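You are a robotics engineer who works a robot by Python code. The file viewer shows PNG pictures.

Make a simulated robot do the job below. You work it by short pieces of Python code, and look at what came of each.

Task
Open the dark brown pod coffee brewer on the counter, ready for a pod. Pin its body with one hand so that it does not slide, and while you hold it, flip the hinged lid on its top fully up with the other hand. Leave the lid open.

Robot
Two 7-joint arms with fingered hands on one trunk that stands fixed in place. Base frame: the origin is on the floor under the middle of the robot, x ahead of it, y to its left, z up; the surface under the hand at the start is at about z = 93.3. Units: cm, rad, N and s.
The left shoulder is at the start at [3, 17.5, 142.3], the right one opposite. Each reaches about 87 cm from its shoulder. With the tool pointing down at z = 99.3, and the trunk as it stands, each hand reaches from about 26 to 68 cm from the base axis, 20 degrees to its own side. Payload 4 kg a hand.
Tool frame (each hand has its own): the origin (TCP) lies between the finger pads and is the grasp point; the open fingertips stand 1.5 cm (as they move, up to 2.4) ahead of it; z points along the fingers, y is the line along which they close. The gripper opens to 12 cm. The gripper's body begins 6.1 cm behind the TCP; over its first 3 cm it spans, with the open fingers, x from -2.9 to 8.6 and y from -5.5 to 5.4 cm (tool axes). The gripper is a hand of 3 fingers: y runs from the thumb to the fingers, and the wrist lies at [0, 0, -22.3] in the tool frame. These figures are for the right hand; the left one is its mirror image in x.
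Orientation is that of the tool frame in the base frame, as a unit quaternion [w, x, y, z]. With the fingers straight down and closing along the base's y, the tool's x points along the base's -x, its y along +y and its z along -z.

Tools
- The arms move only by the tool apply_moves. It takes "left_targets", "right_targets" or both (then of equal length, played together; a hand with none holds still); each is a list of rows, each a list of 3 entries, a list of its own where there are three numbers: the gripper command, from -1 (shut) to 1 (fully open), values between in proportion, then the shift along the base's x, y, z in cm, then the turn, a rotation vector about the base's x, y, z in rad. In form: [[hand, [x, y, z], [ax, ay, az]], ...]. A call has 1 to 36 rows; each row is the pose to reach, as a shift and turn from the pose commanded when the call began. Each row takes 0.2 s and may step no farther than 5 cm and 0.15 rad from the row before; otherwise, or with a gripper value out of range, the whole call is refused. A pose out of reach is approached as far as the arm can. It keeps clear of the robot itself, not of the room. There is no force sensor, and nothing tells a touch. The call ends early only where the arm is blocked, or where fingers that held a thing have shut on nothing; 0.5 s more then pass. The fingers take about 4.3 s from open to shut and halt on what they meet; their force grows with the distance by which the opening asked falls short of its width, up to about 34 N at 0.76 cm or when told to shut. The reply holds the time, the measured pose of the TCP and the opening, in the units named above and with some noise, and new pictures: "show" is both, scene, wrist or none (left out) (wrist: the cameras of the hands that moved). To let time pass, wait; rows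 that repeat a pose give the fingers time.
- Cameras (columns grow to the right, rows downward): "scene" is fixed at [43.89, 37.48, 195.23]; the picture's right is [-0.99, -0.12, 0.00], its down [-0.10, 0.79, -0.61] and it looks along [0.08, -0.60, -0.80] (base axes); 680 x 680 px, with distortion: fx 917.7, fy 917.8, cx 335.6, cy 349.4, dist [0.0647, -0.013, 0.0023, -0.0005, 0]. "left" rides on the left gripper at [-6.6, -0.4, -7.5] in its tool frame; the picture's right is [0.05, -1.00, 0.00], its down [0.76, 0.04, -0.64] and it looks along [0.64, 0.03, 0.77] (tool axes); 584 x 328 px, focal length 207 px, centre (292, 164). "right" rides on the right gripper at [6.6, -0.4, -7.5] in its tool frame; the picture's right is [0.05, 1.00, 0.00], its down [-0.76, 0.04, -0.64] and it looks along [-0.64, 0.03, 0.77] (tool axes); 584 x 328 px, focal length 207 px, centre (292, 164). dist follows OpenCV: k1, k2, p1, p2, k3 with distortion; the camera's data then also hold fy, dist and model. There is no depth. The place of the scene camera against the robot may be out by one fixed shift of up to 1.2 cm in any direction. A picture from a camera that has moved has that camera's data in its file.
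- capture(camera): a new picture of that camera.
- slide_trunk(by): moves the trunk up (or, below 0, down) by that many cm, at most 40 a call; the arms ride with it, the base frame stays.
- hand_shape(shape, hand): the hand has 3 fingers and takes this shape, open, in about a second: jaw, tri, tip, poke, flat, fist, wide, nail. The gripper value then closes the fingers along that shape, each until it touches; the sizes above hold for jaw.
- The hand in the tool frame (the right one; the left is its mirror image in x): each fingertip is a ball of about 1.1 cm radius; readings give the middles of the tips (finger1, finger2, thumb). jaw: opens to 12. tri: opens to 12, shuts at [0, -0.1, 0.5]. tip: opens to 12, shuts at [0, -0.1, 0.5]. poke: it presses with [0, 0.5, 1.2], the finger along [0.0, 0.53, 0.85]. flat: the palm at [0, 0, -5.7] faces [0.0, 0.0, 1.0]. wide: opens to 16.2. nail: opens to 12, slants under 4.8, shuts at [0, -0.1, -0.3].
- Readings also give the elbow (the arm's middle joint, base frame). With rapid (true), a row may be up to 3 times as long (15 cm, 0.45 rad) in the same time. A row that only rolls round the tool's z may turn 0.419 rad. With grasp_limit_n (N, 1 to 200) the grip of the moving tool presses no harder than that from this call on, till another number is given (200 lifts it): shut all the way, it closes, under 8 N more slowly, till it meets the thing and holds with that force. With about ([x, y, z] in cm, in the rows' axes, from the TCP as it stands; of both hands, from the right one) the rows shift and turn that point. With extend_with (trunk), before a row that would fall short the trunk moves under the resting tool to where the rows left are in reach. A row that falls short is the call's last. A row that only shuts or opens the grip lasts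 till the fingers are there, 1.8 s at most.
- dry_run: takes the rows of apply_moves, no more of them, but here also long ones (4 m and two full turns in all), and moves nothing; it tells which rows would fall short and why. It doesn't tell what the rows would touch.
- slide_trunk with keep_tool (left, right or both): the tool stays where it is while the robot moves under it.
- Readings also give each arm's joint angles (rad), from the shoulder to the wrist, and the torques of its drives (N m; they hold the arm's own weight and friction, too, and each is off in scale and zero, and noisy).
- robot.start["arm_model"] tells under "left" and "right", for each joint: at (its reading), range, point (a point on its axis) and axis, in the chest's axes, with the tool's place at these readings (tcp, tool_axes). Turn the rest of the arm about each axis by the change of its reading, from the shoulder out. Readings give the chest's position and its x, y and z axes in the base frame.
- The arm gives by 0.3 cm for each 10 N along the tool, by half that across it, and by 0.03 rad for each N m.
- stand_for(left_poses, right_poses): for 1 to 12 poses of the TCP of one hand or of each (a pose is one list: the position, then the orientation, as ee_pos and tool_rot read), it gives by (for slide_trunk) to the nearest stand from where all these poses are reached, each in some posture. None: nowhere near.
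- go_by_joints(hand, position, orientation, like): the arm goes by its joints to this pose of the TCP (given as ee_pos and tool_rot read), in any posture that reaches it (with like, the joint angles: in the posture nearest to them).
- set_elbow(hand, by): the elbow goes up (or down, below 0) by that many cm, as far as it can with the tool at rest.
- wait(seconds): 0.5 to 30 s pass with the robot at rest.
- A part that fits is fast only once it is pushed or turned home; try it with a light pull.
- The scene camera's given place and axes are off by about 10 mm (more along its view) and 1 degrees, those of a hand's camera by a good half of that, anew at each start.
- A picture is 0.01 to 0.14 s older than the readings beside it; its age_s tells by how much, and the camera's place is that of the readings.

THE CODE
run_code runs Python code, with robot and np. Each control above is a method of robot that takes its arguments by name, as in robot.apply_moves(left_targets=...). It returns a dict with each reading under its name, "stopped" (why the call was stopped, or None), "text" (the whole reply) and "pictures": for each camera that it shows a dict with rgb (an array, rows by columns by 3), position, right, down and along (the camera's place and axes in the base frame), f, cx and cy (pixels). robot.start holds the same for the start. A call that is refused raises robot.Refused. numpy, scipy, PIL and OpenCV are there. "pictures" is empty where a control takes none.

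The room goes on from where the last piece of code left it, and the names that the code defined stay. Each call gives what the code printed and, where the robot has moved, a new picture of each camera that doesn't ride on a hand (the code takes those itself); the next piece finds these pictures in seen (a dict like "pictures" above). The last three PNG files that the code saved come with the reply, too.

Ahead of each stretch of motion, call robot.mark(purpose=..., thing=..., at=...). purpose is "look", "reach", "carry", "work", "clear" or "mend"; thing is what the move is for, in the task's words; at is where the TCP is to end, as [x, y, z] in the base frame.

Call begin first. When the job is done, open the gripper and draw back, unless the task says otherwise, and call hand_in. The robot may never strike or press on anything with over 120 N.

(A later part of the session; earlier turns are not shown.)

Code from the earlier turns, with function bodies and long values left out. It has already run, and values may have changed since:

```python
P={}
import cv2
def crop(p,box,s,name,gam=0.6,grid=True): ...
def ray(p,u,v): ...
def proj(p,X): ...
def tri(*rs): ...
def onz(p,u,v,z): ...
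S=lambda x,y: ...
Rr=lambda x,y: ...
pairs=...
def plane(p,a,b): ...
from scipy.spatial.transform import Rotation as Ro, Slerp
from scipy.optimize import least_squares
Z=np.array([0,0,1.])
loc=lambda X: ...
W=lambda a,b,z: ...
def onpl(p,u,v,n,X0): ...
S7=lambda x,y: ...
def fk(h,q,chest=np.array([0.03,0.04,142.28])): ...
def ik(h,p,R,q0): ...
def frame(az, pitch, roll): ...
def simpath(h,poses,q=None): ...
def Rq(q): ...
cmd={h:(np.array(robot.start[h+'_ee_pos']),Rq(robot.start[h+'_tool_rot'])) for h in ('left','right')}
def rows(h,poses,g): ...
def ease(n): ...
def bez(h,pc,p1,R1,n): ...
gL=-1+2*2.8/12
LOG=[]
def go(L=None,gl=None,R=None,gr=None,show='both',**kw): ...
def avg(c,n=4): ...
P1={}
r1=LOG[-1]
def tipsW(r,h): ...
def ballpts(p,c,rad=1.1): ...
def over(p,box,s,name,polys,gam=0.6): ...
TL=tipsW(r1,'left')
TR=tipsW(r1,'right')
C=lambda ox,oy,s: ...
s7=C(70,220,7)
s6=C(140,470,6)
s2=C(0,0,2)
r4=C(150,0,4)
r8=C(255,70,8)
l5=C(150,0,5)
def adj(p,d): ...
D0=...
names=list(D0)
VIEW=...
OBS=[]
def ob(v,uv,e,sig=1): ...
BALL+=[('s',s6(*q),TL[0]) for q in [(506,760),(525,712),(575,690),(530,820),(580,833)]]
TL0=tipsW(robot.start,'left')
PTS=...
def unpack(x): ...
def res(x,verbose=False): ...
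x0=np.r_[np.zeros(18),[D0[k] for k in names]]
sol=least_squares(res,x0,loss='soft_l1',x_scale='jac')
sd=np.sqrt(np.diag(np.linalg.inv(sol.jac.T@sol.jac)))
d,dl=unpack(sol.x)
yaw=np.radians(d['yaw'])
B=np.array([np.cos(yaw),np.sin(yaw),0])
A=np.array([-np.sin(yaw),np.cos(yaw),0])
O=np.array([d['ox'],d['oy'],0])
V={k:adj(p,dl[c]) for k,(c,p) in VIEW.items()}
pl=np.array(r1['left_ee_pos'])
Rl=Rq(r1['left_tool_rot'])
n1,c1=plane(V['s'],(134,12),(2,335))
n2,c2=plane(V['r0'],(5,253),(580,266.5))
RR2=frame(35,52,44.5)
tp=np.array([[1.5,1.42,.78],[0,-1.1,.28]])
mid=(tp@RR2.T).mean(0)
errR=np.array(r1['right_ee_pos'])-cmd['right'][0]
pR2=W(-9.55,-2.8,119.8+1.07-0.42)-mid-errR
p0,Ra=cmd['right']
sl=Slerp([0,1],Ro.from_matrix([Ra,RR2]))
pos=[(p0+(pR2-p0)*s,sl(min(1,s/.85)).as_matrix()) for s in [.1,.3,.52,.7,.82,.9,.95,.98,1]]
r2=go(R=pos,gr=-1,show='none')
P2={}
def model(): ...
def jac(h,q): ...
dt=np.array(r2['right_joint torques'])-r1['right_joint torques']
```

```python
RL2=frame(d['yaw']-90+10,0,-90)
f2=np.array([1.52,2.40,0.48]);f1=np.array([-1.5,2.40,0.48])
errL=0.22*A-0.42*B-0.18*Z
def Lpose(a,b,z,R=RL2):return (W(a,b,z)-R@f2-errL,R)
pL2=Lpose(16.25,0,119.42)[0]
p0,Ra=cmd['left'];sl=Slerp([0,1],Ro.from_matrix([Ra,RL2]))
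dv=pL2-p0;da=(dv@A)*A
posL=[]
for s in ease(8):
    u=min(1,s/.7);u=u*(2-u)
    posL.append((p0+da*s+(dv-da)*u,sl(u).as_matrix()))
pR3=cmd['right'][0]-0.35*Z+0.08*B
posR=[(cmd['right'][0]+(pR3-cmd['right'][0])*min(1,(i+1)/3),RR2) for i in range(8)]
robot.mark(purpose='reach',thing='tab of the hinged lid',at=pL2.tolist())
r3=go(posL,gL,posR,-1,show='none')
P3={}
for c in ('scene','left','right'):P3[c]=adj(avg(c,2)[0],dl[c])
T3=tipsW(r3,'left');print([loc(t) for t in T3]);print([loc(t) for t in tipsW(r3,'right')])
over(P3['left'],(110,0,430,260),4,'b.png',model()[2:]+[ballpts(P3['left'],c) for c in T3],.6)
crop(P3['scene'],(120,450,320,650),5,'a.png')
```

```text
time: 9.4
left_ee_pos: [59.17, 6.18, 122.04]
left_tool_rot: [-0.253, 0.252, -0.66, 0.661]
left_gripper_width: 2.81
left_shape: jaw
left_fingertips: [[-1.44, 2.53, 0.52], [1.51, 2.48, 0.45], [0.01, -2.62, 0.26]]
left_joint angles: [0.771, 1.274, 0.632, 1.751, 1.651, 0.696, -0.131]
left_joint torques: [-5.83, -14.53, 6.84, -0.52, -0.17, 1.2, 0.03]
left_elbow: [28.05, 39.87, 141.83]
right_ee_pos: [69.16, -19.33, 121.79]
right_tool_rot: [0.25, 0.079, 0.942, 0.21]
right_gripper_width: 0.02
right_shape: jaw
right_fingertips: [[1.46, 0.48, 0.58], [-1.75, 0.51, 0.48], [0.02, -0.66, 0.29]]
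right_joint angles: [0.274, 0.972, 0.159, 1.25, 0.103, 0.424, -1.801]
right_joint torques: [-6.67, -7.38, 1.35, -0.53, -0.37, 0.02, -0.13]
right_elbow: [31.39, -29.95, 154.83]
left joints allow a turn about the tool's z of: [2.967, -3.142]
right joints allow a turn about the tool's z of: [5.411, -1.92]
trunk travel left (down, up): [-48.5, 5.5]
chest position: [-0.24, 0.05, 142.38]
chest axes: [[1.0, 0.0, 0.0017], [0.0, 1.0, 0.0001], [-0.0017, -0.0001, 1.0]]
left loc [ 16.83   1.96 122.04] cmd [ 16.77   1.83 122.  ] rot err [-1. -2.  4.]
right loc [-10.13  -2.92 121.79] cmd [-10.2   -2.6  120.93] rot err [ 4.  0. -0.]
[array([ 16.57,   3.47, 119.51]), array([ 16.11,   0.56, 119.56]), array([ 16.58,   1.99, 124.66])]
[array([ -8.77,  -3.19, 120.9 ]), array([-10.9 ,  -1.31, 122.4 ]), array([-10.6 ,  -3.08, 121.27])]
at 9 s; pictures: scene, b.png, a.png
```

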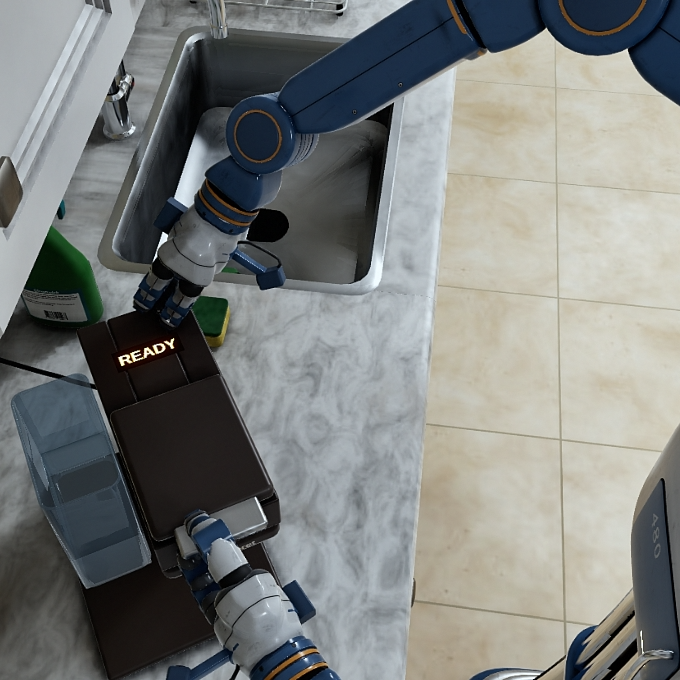

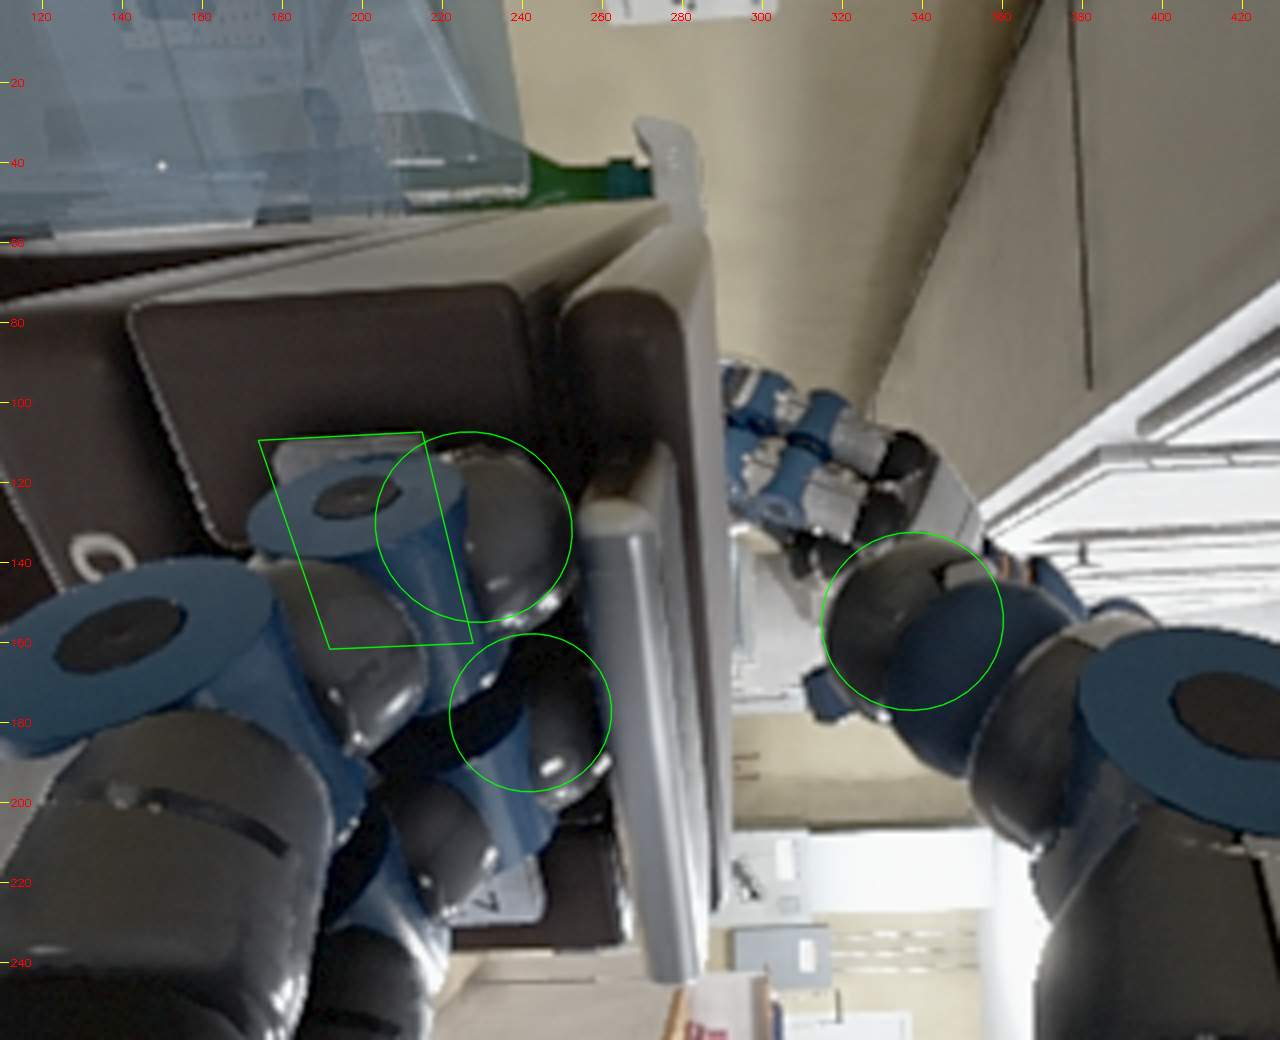

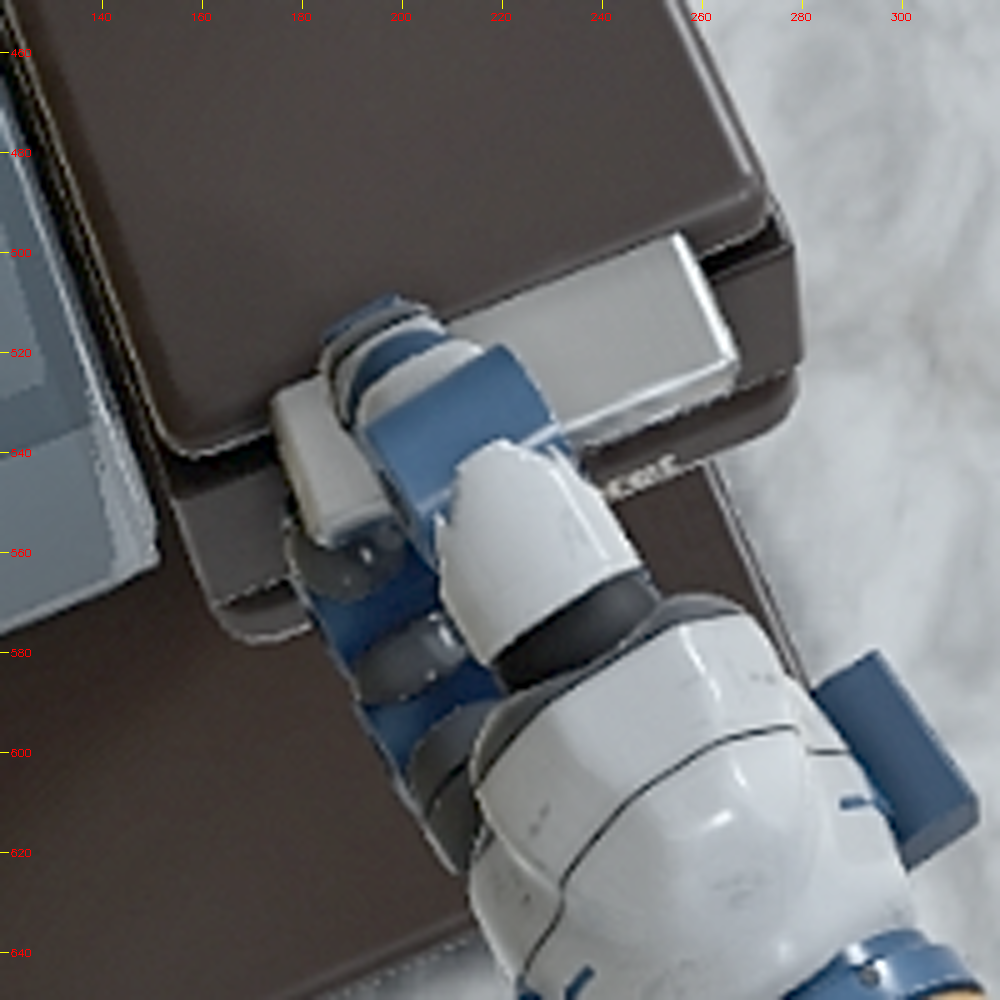

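```python
H=np.array([0.5,120.6]);ball0=np.array([16.11,119.58]);pL_start=cmd['left'][0].copy()
def arc(deg,H=H):
    t=np.radians(deg);v=ball0-H
    q=H+np.array([v[0]*np.cos(t)-v[1]*np.sin(t),v[0]*np.sin(t)+v[1]*np.cos(t)])-ball0
    return (pL_start+q[0]*A+q[1]*Z,RL2)
angs=[1.5,4,7.5,12,17,23,29,35,41,47,53,59,64,68,70]
posL=[arc(a) for a in angs]
robot.mark(purpose='work',thing='flip the hinged lid up',at=posL[-1][0].tolist())
r4=go(posL,gL,show='none')
P4={}
for c in ('scene','left','right'):P4[c]=adj(avg(c,2)[0],dl[c])
T4=tipsW(r4,'left');print([loc(t) for t in T4]);print([loc(t) for t in tipsW(r4,'right')])
def lid(deg,H=H):
    t=np.radians(deg)
    def f(a,b,z):
        v=np.array([a,z])-H;return W(H[0]+v[0]*np.cos(t)-v[1]*np.sin(t),b,H[1]+v[0]*np.sin(t)+v[1]*np.cos(t))
    out=[]
    for a0,a1,w,zs in [(.2,14.6,5.7,(120.3,121.7)),(14.6,17.1,3.92,(120.7,121.6))]:
        for z in zs:out.append(np.array([f(a0,-w,z),f(a1,-w,z),f(a1,w,z),f(a0,w,z),f(a0,-w,z)]))
    return out
over(P4['left'],(0,0,584,328),2,'b.png',lid(70),.6)
over(P4['right'],(0,0,584,328),2,'c.png',model(),.6)
over(P4['scene'],(0,220,320,600),3,'a.png',lid(70)+model())
```

```text
time: 12.8
left_ee_pos: [64.05, -1.81, 137.3]
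left_tool_rot: [-0.252, 0.252, -0.66, 0.661]
left_gripper_width: 2.89
left_shape: jaw
left_fingertips: [[-1.44, 2.53, 0.52], [1.45, 2.44, 0.45], [0.01, -2.62, 0.26]]
left_joint angles: [0.546, 1.065, 0.801, 1.745, 2.03, 0.496, -0.18]
left_joint torques: [-6.79, -15.78, 7.5, -1.96, -0.13, 1.24, -0.02]
left_elbow: [30.29, 35.24, 150.75]
right_ee_pos: [69.16, -19.32, 121.79]
right_tool_rot: [0.25, 0.078, 0.942, 0.21]
right_gripper_width: 0.02
right_shape: jaw
right_fingertips: [[1.46, 0.48, 0.58], [-1.75, 0.51, 0.48], [0.02, -0.66, 0.29]]
right_joint angles: [0.274, 0.972, 0.159, 1.25, 0.103, 0.424, -1.801]
right_joint torques: [-6.96, -6.63, 1.28, -1.31, -0.38, -0.08, -0.08]
right_elbow: [31.39, -29.95, 154.83]
left joints allow a turn about the tool's z of: [4.014, -4.363]
trunk travel left (down, up): [-48.5, 5.5]
chest position: [-0.24, 0.07, 142.36]
chest axes: [[1.0, 0.0, 0.0017], [0.0, 1.0, 0.0], [-0.0017, 0.0, 1.0]]
left loc [  7.47   1.92 137.3 ] cmd [  7.45   1.83 137.34] rot err [-1. -1.  2.]
right loc [-10.12  -2.91 121.79] cmd [-10.2   -2.6  120.93] rot err [3. 0. 2.]
[array([  7.2 ,   3.43, 134.77]), array([  6.77,   0.58, 134.86]), array([  7.21,   1.96, 139.92])]
[array([ -8.77,  -3.19, 120.9 ]), array([-10.89,  -1.3 , 122.4 ]), array([-10.59,  -3.08, 121.27])]
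at 13 s; pictures: scene, b.png, c.png, a.png
```

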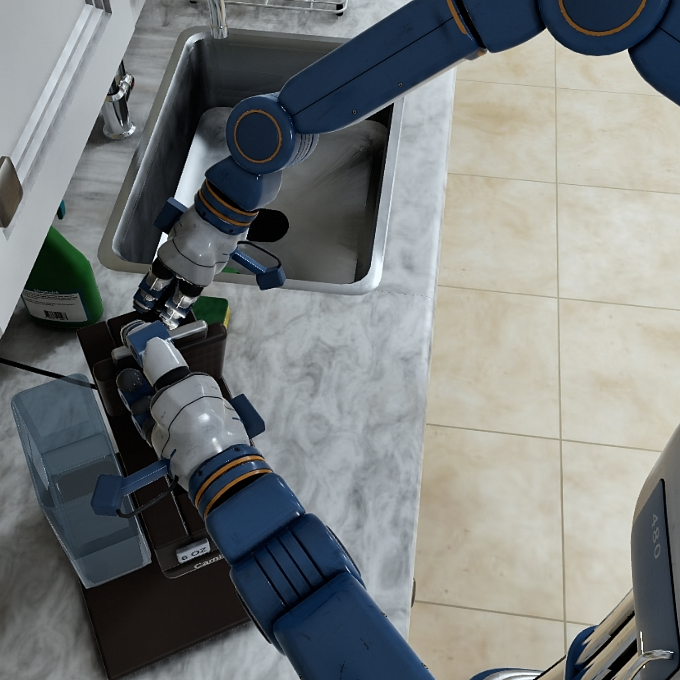

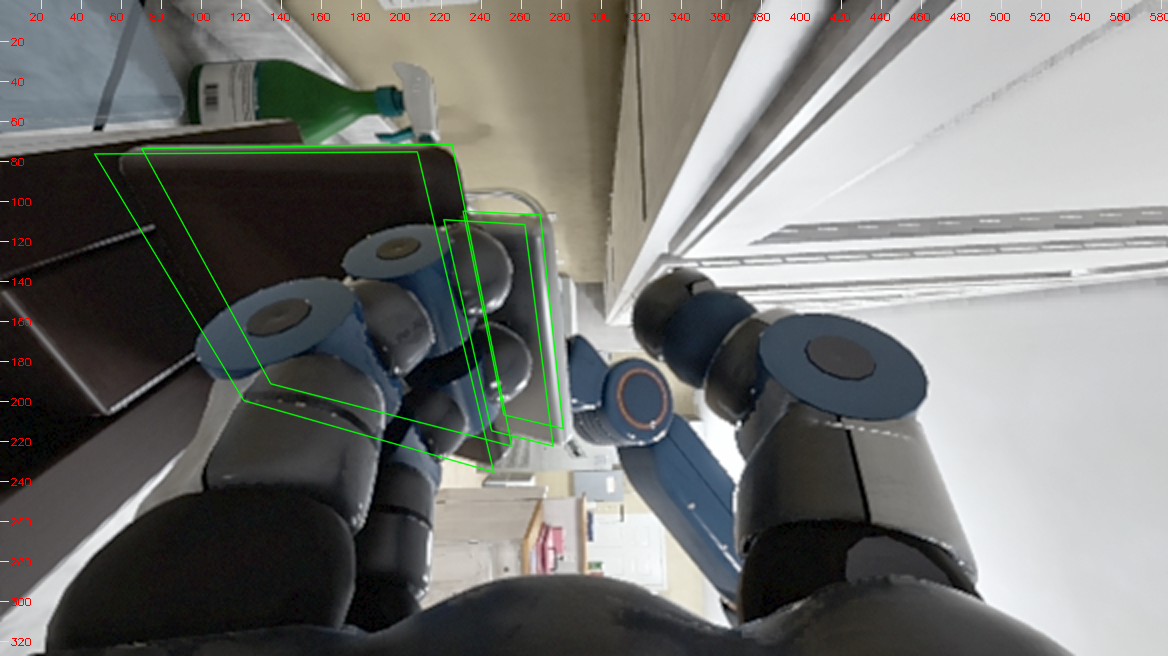

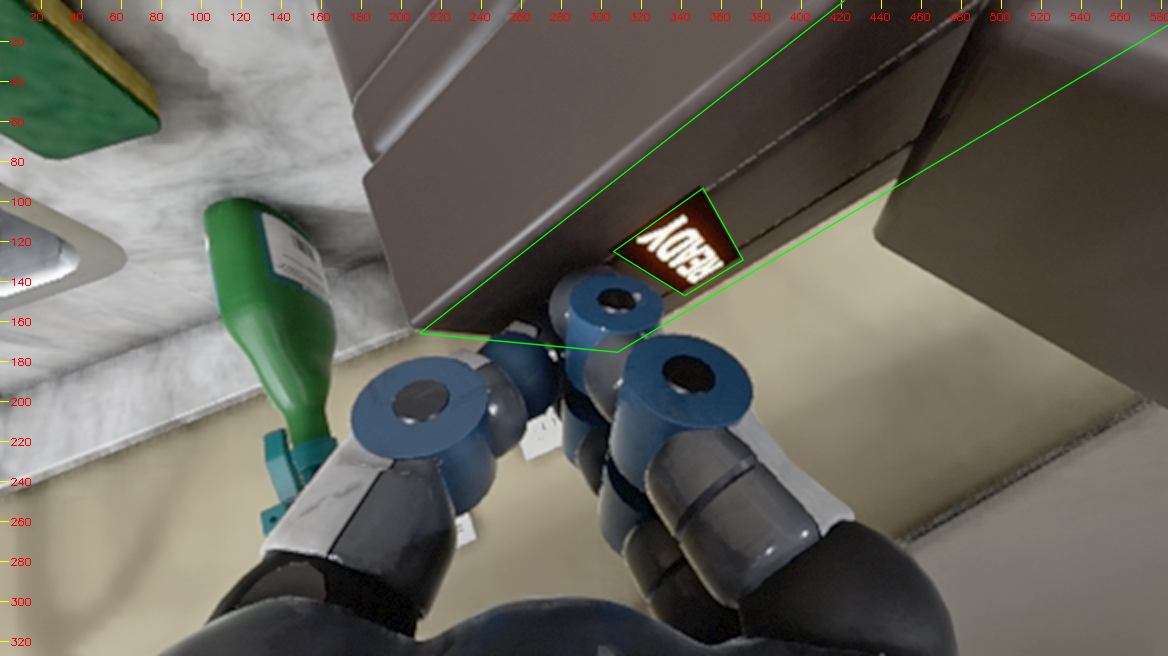

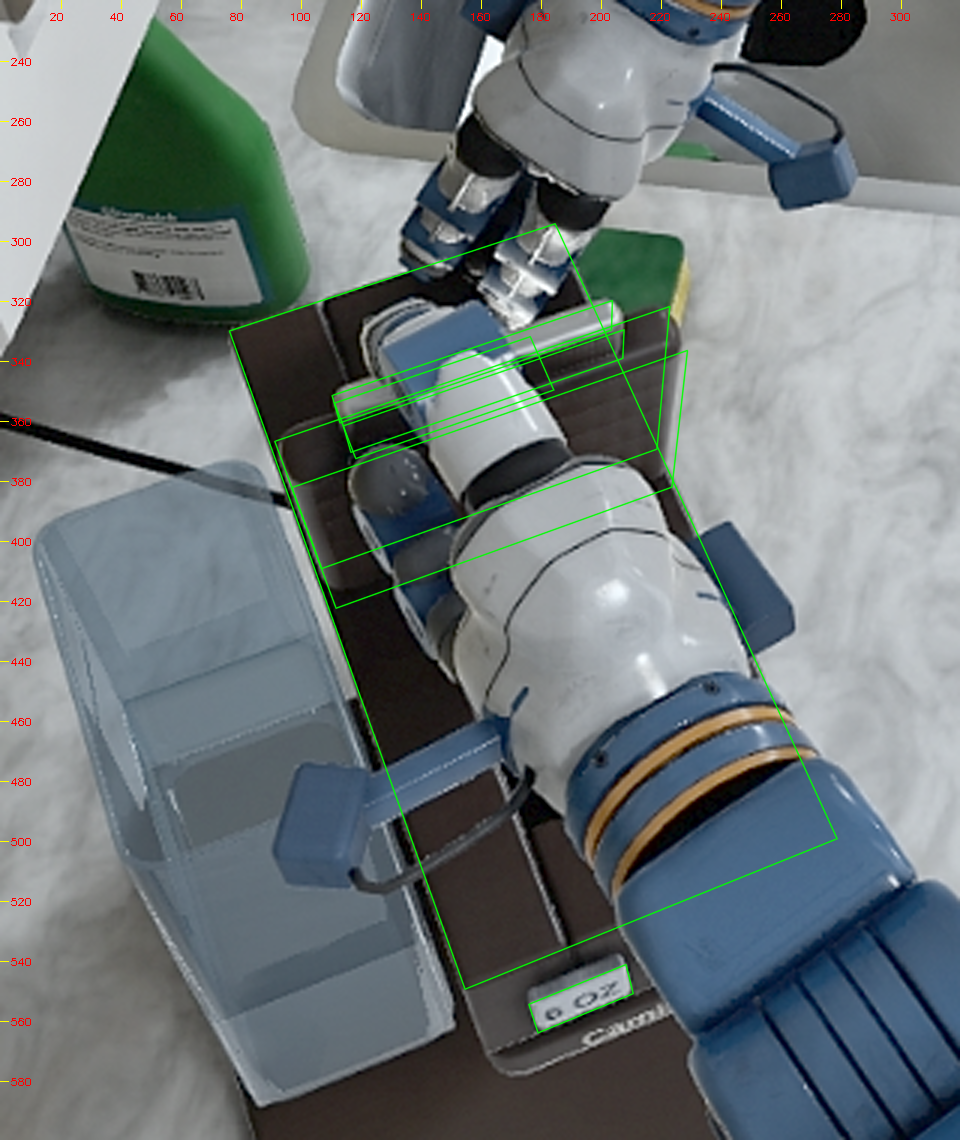

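```python
H2=np.array([0.25,121.0]);ballB=np.array([6.77,134.86]);pL_B=cmd['left'][0].copy()
def arc2(deg):
    t=np.radians(deg-70);v=ballB-H2
    q=H2+np.array([v[0]*np.cos(t)-v[1]*np.sin(t),v[0]*np.sin(t)+v[1]*np.cos(t)])-ballB
    return (pL_B+q[0]*A+q[1]*Z,RL2)
def shift(a,b,box):
    x0,y0,x1,y1=box;g=lambda im:cv2.cvtColor(im[y0:y1,x0:x1],cv2.COLOR_RGB2GRAY).astype(np.float32)
    try:return cv2.findTransformECC(g(a),g(b),np.eye(2,3,dtype=np.float32),cv2.MOTION_TRANSLATION)[1][:,2]
    except Exception:return np.array([99,99.])
robot.mark(purpose='work',thing='flip the hinged lid fully up',at=arc2(95)[0].tolist())
cur=70
def step(to):
    global cur
    pos=[arc2(cur+(to-cur)*s) for s in (.55,1)]
    r=robot.apply_moves(left_targets=rows('left',pos,gL),show='scene');cmd['left']=pos[-1];cur=to;LOG.append(r)
    lag=loc(np.array(r['left_ee_pos']))-loc(cmd['left'][0])
    sh=shift(P4['scene']['rgb'],r['pictures']['scene']['rgb'],(5,375,55,430))
    print(to,'t',r['time'],'lag',lag,'tank shift',sh,'tips',r['left_fingertips'][:2],'tq',r['left_joint torques'],'chest',r['chest position'],'R',loc(np.array(r['right_ee_pos'])),r['stopped'])
    return r,(lag[0]>.17 or np.abs(sh).max()>.8 or r['stopped'] is not None or abs(r['left_gripper_width']-2.87)>.2)
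for to in (75,80,85,90):
    r5,hit=step(to)
    if hit:break
P5={}
for c in ('scene','left','right'):P5[c]=adj(avg(c,1)[0],dl[c])
over(P5['left'],(0,0,584,328),2,'b.png',lid(cur,H2),.6)
over(P5['right'],(0,0,584,328),2,'c.png',model(),.6)
over(P5['scene'],(0,180,320,560),3,'a.png',lid(cur,H2))
```

```text
75 t 13.5 lag [ 0.23  0.08 -0.07] tank shift [0.02 0.  ] tips [[-1.44, 2.53, 0.52], [1.5, 2.53, 0.46]] tq [-7.11, -16.04, 7.45, -2.15, -0.11, 1.12, -0.02] chest [-0.24, 0.06, 142.36] R [-10.12  -2.91 121.78] None
at 14 s; pictures: scene, b.png, c.png, a.png
```

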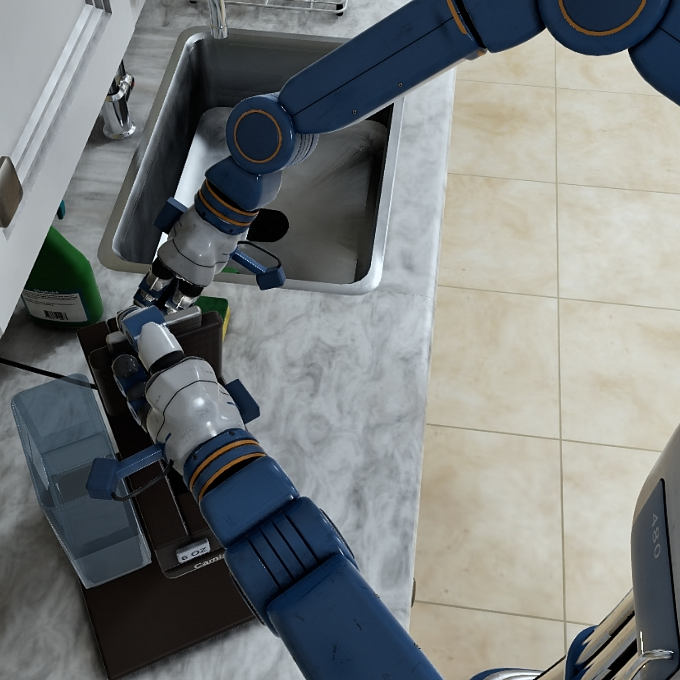

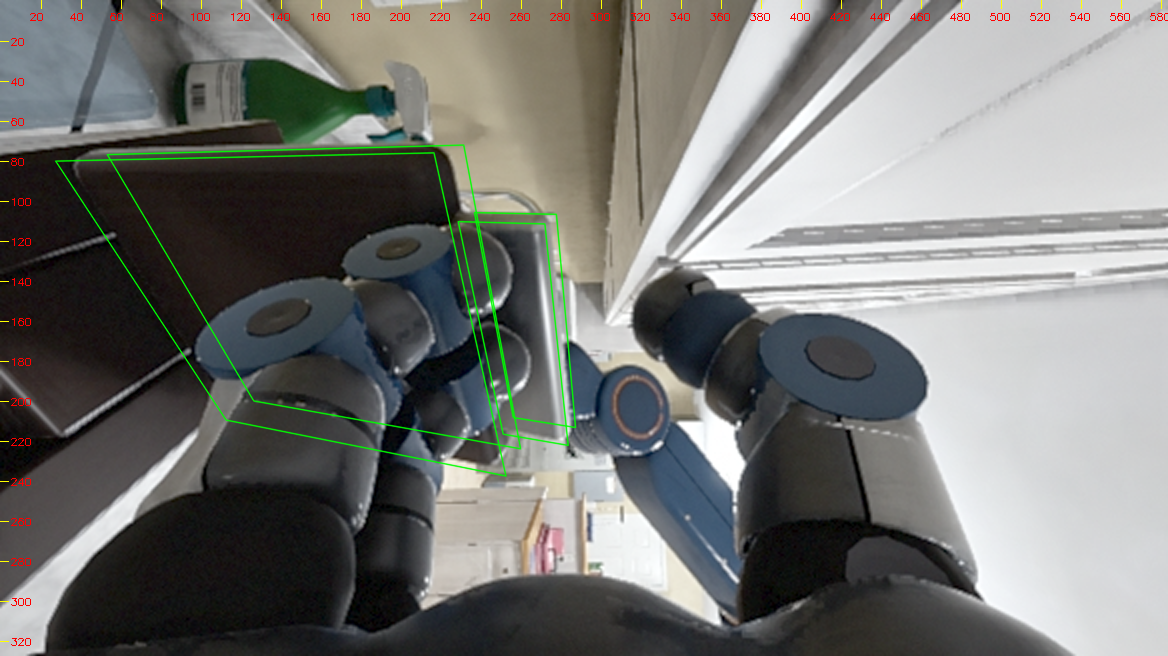

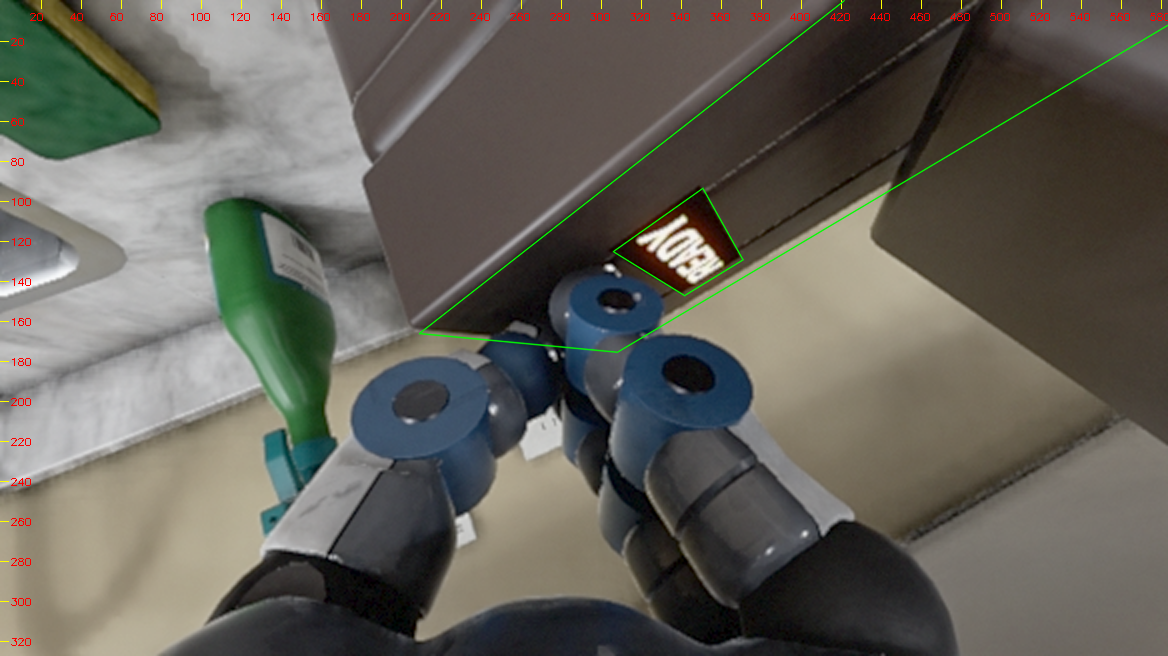

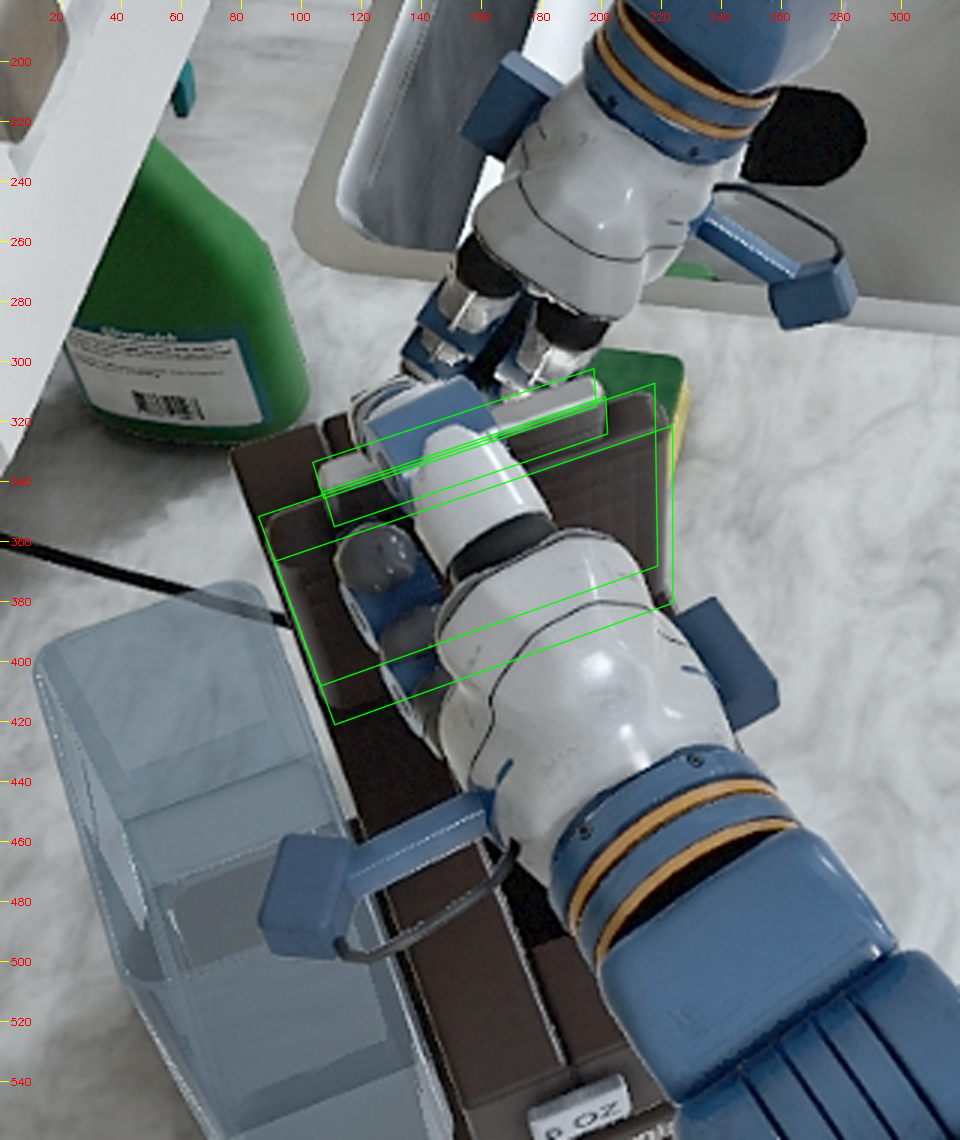

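```python
def step(to):
    global cur
    pos=[arc2(cur+(to-cur)*s) for s in (.55,1)]
    r=robot.apply_moves(left_targets=rows('left',pos,gL),show='scene');cmd['left']=pos[-1];cur=to;LOG.append(r)
    lag=loc(np.array(r['left_ee_pos']))-loc(cmd['left'][0])
    sh=shift(P4['scene']['rgb'],r['pictures']['scene']['rgb'],(5,375,55,430))
    print(to,'t',r['time'],'lag',lag,'tank shift',sh,'tips',r['left_fingertips'][:2],r['left_gripper_width'],'tq',r['left_joint torques'],'chest',r['chest position'],'R',loc(np.array(r['right_ee_pos'])),r['stopped'])
    return r,(lag[0]>.42 or np.abs(sh).max()>.8 or r['stopped'] is not None or abs(r['left_gripper_width']-2.87)>.35)
for to in (80,85,90,95):
    r5,hit=step(to)
    if hit:break
P6={}
for c in ('scene','left','right'):P6[c]=adj(avg(c,1)[0],dl[c])
over(P6['left'],(0,0,584,328),2,'b.png',lid(cur,H2),.6)
over(P6['right'],(0,0,584,328),2,'c.png',model(),.6)
over(P6['scene'],(0,180,320,560),3,'a.png',lid(cur,H2))
```

```text
80 t 14.3 lag [0.29 0.06 0.02] tank shift [0.04 0.01] tips [[-1.44, 2.53, 0.52], [1.56, 2.44, 0.54]] 2.87 tq [-6.87, -16.31, 7.74, -2.76, -0.05, 1.15, 0.06] chest [-0.24, 0.07, 142.36] R [-10.11  -2.91 121.78] None
85 t 15.1 lag [ 0.3   0.09 -0.08] tank shift [0.01 0.01] tips [[-1.44, 2.53, 0.52], [1.41, 2.49, 0.58]] 2.86 tq [-6.77, -15.68, 7.39, -2.77, -0.11, 1.06, 0.02] chest [-0.25, 0.07, 142.36] R [-10.11  -2.91 121.78] None
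90 t 16.0 lag [ 0.13 -0.08 -0.13] tank shift [-0.02  0.02] tips [[-1.44, 2.53, 0.52], [1.52, 2.5, 0.48]] 2.82 tq [-7.0, -15.92, 7.23, -2.48, -0.08, 1.14, -0.02] chest [-0.25, 0.07, 142.36] R [-10.11  -2.91 121.78] None
95 t 16.8 lag [ 0.22 -0.04 -0.32] tank shift [0.02 0.01] tips [[-1.44, 2.53, 0.52], [1.53, 2.38, 0.4]] 2.92 tq [-6.91, -16.51, 7.21, -2.48, -0.05, 1.18, -0.04] chest [-0.24, 0.07, 142.36] R [-10.11  -2.91 121.78] None
at 17 s; pictures: scene, b.png, c.png, a.png
```

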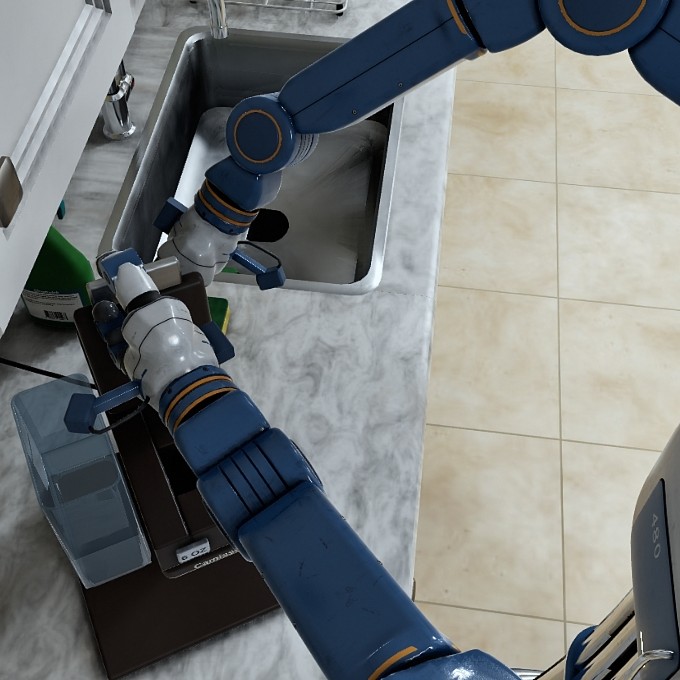

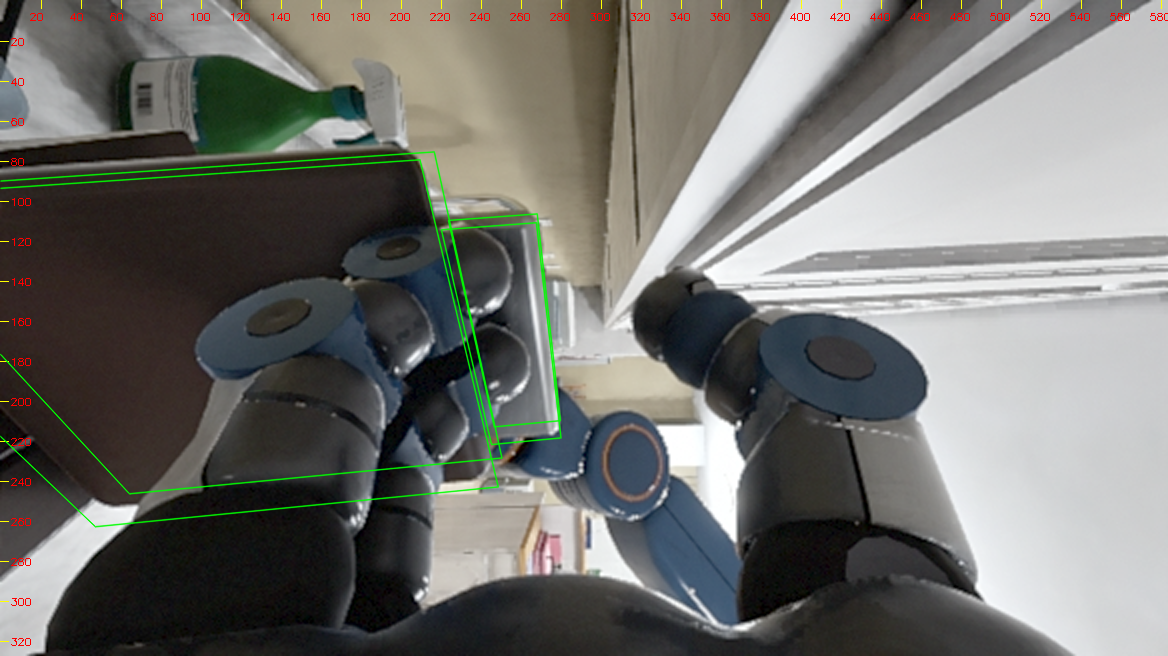

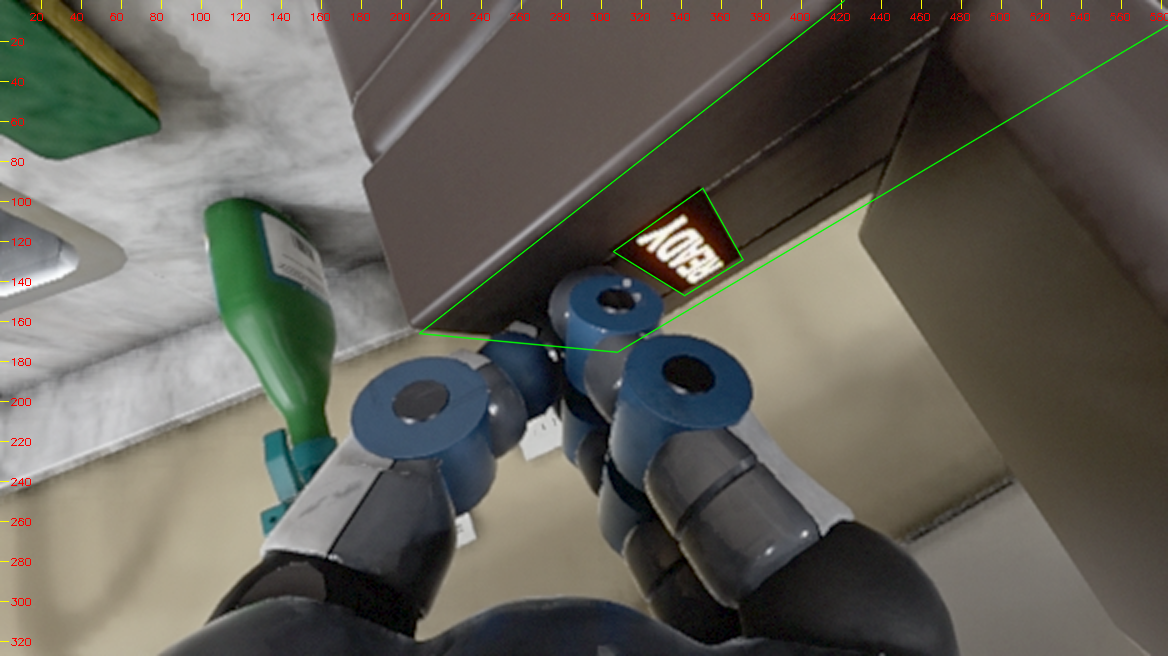

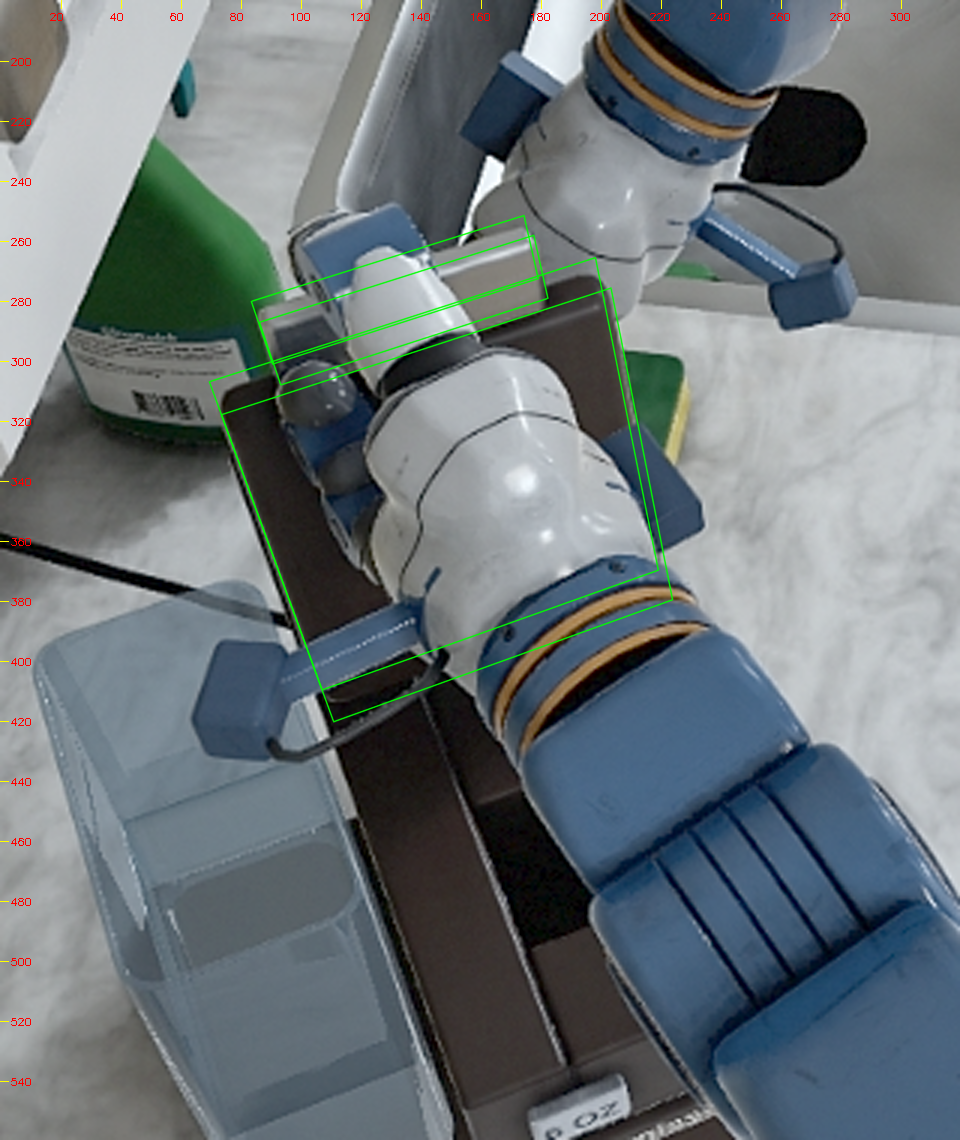

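```python
robot.mark(purpose='work',thing='flip the hinged lid fully up',at=arc2(105)[0].tolist())
for to in (100,105,110):
    r5,hit=step(to)
    if hit:break
P7={}
for c in ('scene','left','right'):P7[c]=adj(avg(c,2)[0],dl[c])
over(P7['left'],(0,0,584,328),2,'b.png',lid(cur,H2),.6)
over(P7['right'],(0,0,584,328),2,'c.png',model(),.6)
over(P7['scene'],(0,180,320,560),3,'a.png',lid(cur,H2))
```

```text
100 t 17.7 lag [ 0.64  0.03 -0.3 ] tank shift [-0.08 -0.06] tips [[-1.44, 2.53, 0.52], [1.53, 2.32, 0.31]] 2.89 tq [-11.04, -16.13, 10.17, -3.2, -0.23, 1.64, 0.12] chest [-0.36, 0.14, 142.29] R [-10.16  -2.88 121.74] None
at 18 s; pictures: scene, b.png, c.png, a.png
```

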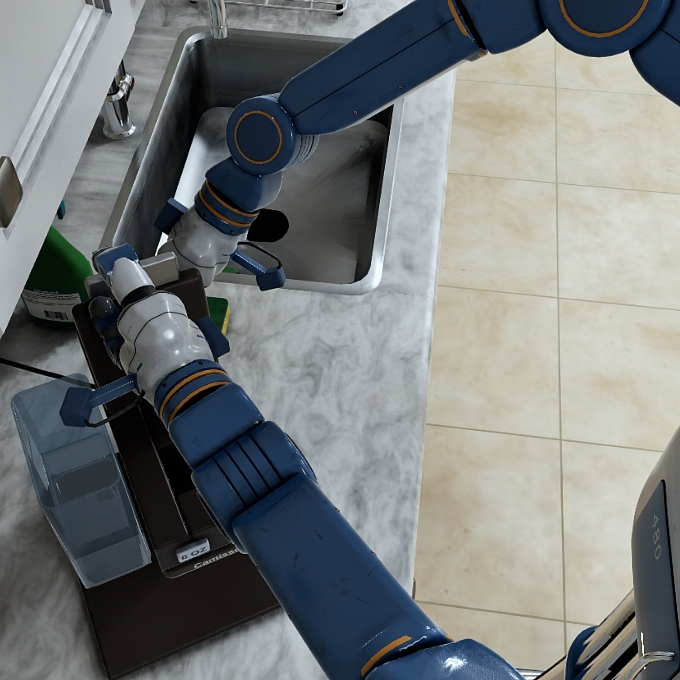

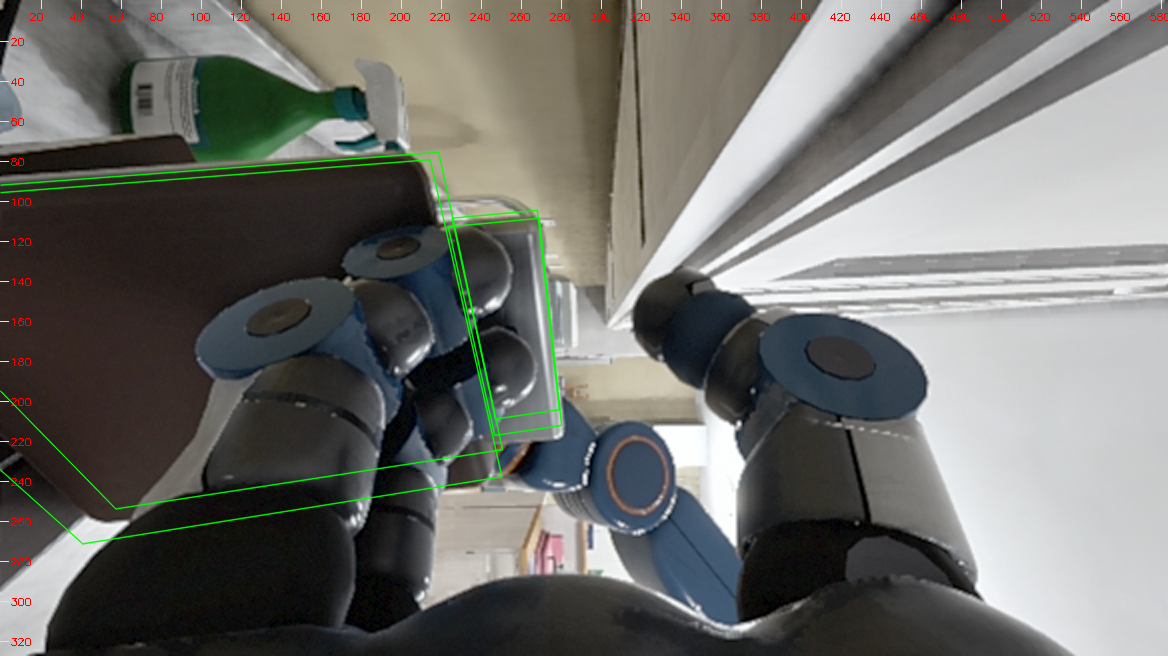

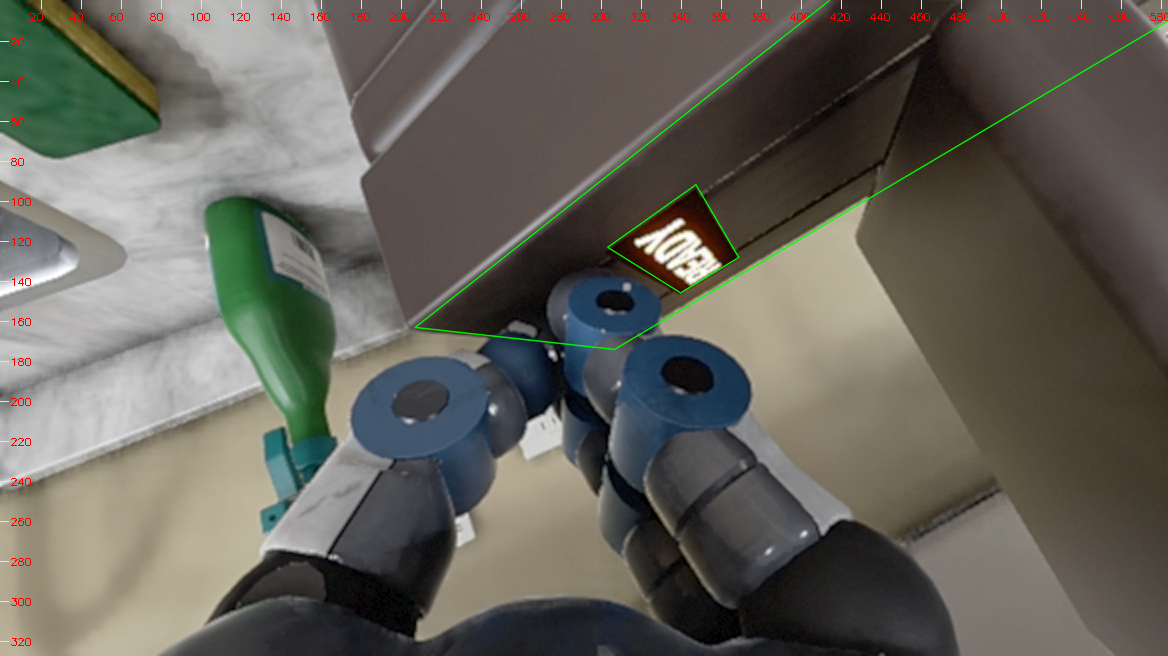

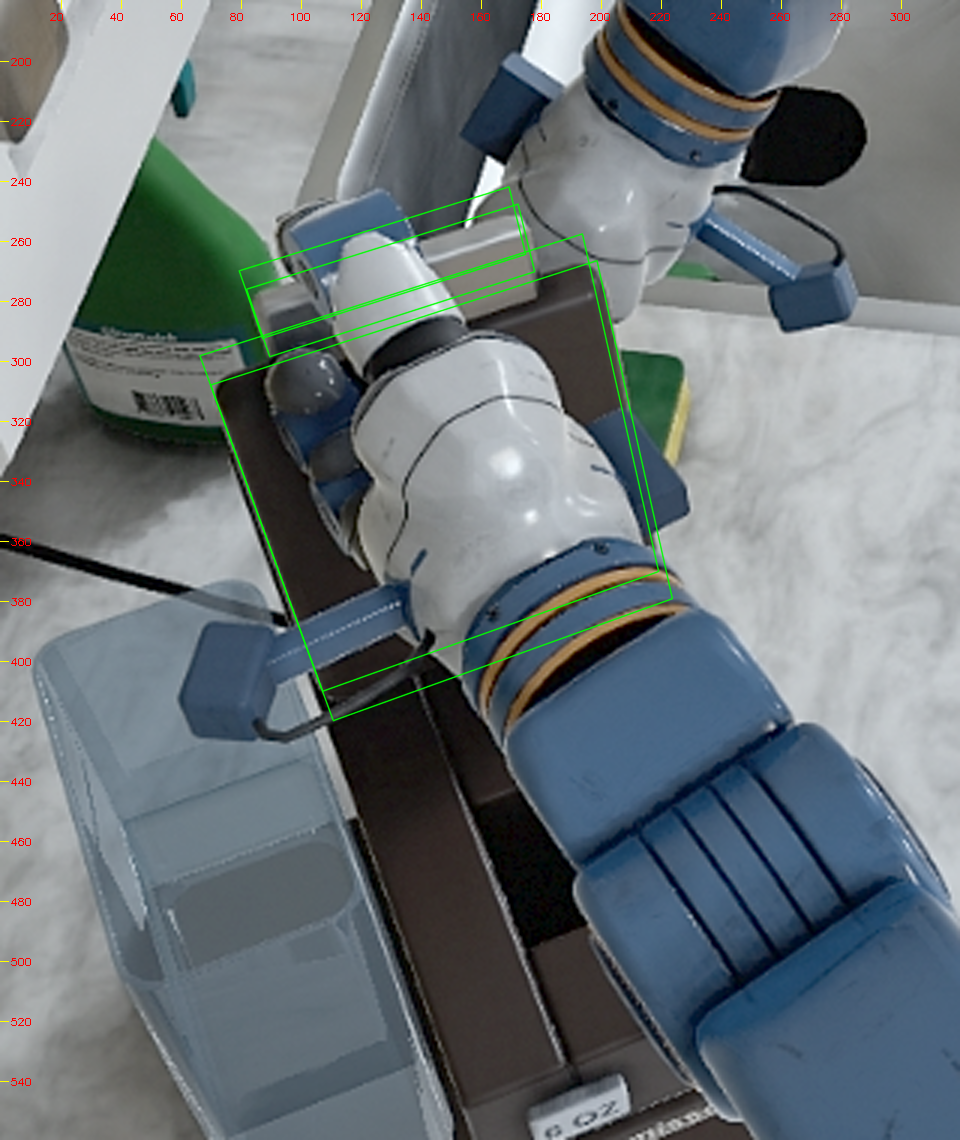

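```python
p0=cmd['left'][0];pL9=p0+17*A-5*B
robot.mark(purpose='clear',thing='hinged lid',at=pL9.tolist())
posL=bez('left',p0+9*A,pL9,RL2,13)
gs=[gL if (p-p0)@A<3 else 1.0 for p,_ in posL]
r8_=go(posL,gs,show='none')
P8={}
for c in ('scene','left','right'):P8[c]=adj(avg(c,2)[0],dl[c])
over(P8['left'],(0,0,584,328),2,'b.png',lid(96,H2),.6)
over(P8['scene'],(0,220,320,620),3,'a.png',lid(96,H2)[2:3])
```

```text
time: 20.6
left_ee_pos: [54.94, 3.41, 138.58]
left_tool_rot: [-0.253, 0.251, -0.66, 0.662]
left_gripper_width: 11.86
left_shape: jaw
left_fingertips: [[-1.52, 7.0, 0.55], [1.56, 7.04, 0.43], [0.01, -7.14, 0.31]]
left_joint angles: [0.766, 0.846, 0.822, 2.126, 2.08, 0.642, -0.248]
left_joint torques: [-4.93, -12.98, 6.36, -2.23, -0.29, 1.1, 0.02]
left_elbow: [24.05, 39.9, 155.64]
right_ee_pos: [69.27, -19.33, 121.75]
right_tool_rot: [0.252, 0.078, 0.942, 0.21]
right_gripper_width: 0.02
right_shape: jaw
right_fingertips: [[1.5, 0.53, 0.59], [-1.75, 0.51, 0.48], [0.02, -0.66, 0.29]]
right_joint angles: [0.274, 0.974, 0.161, 1.248, 0.103, 0.421, -1.801]
right_joint torques: [-6.0, -7.21, 0.8, -0.45, -0.5, 0.37, -0.12]
right_elbow: [31.61, -30.06, 154.72]
left joints allow a turn about the tool's z of: [3.142, -4.363]
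trunk travel left (down, up): [-48.5, 5.5]
chest position: [-0.2, 0.01, 142.3]
chest axes: [[1.0, 0.0, 0.0014], [0.0, 1.0, 0.0], [-0.0014, 0.0, 1.0]]
left loc [ 16.69  -3.09 138.58] cmd [ 16.65  -3.17 138.74] rot err [-2. -4.  2.]
right loc [-10.19  -2.82 121.75] cmd [-10.2   -2.6  120.93] rot err [ 3. -4.  1.]
at 21 s; pictures: scene, b.png, a.png
```

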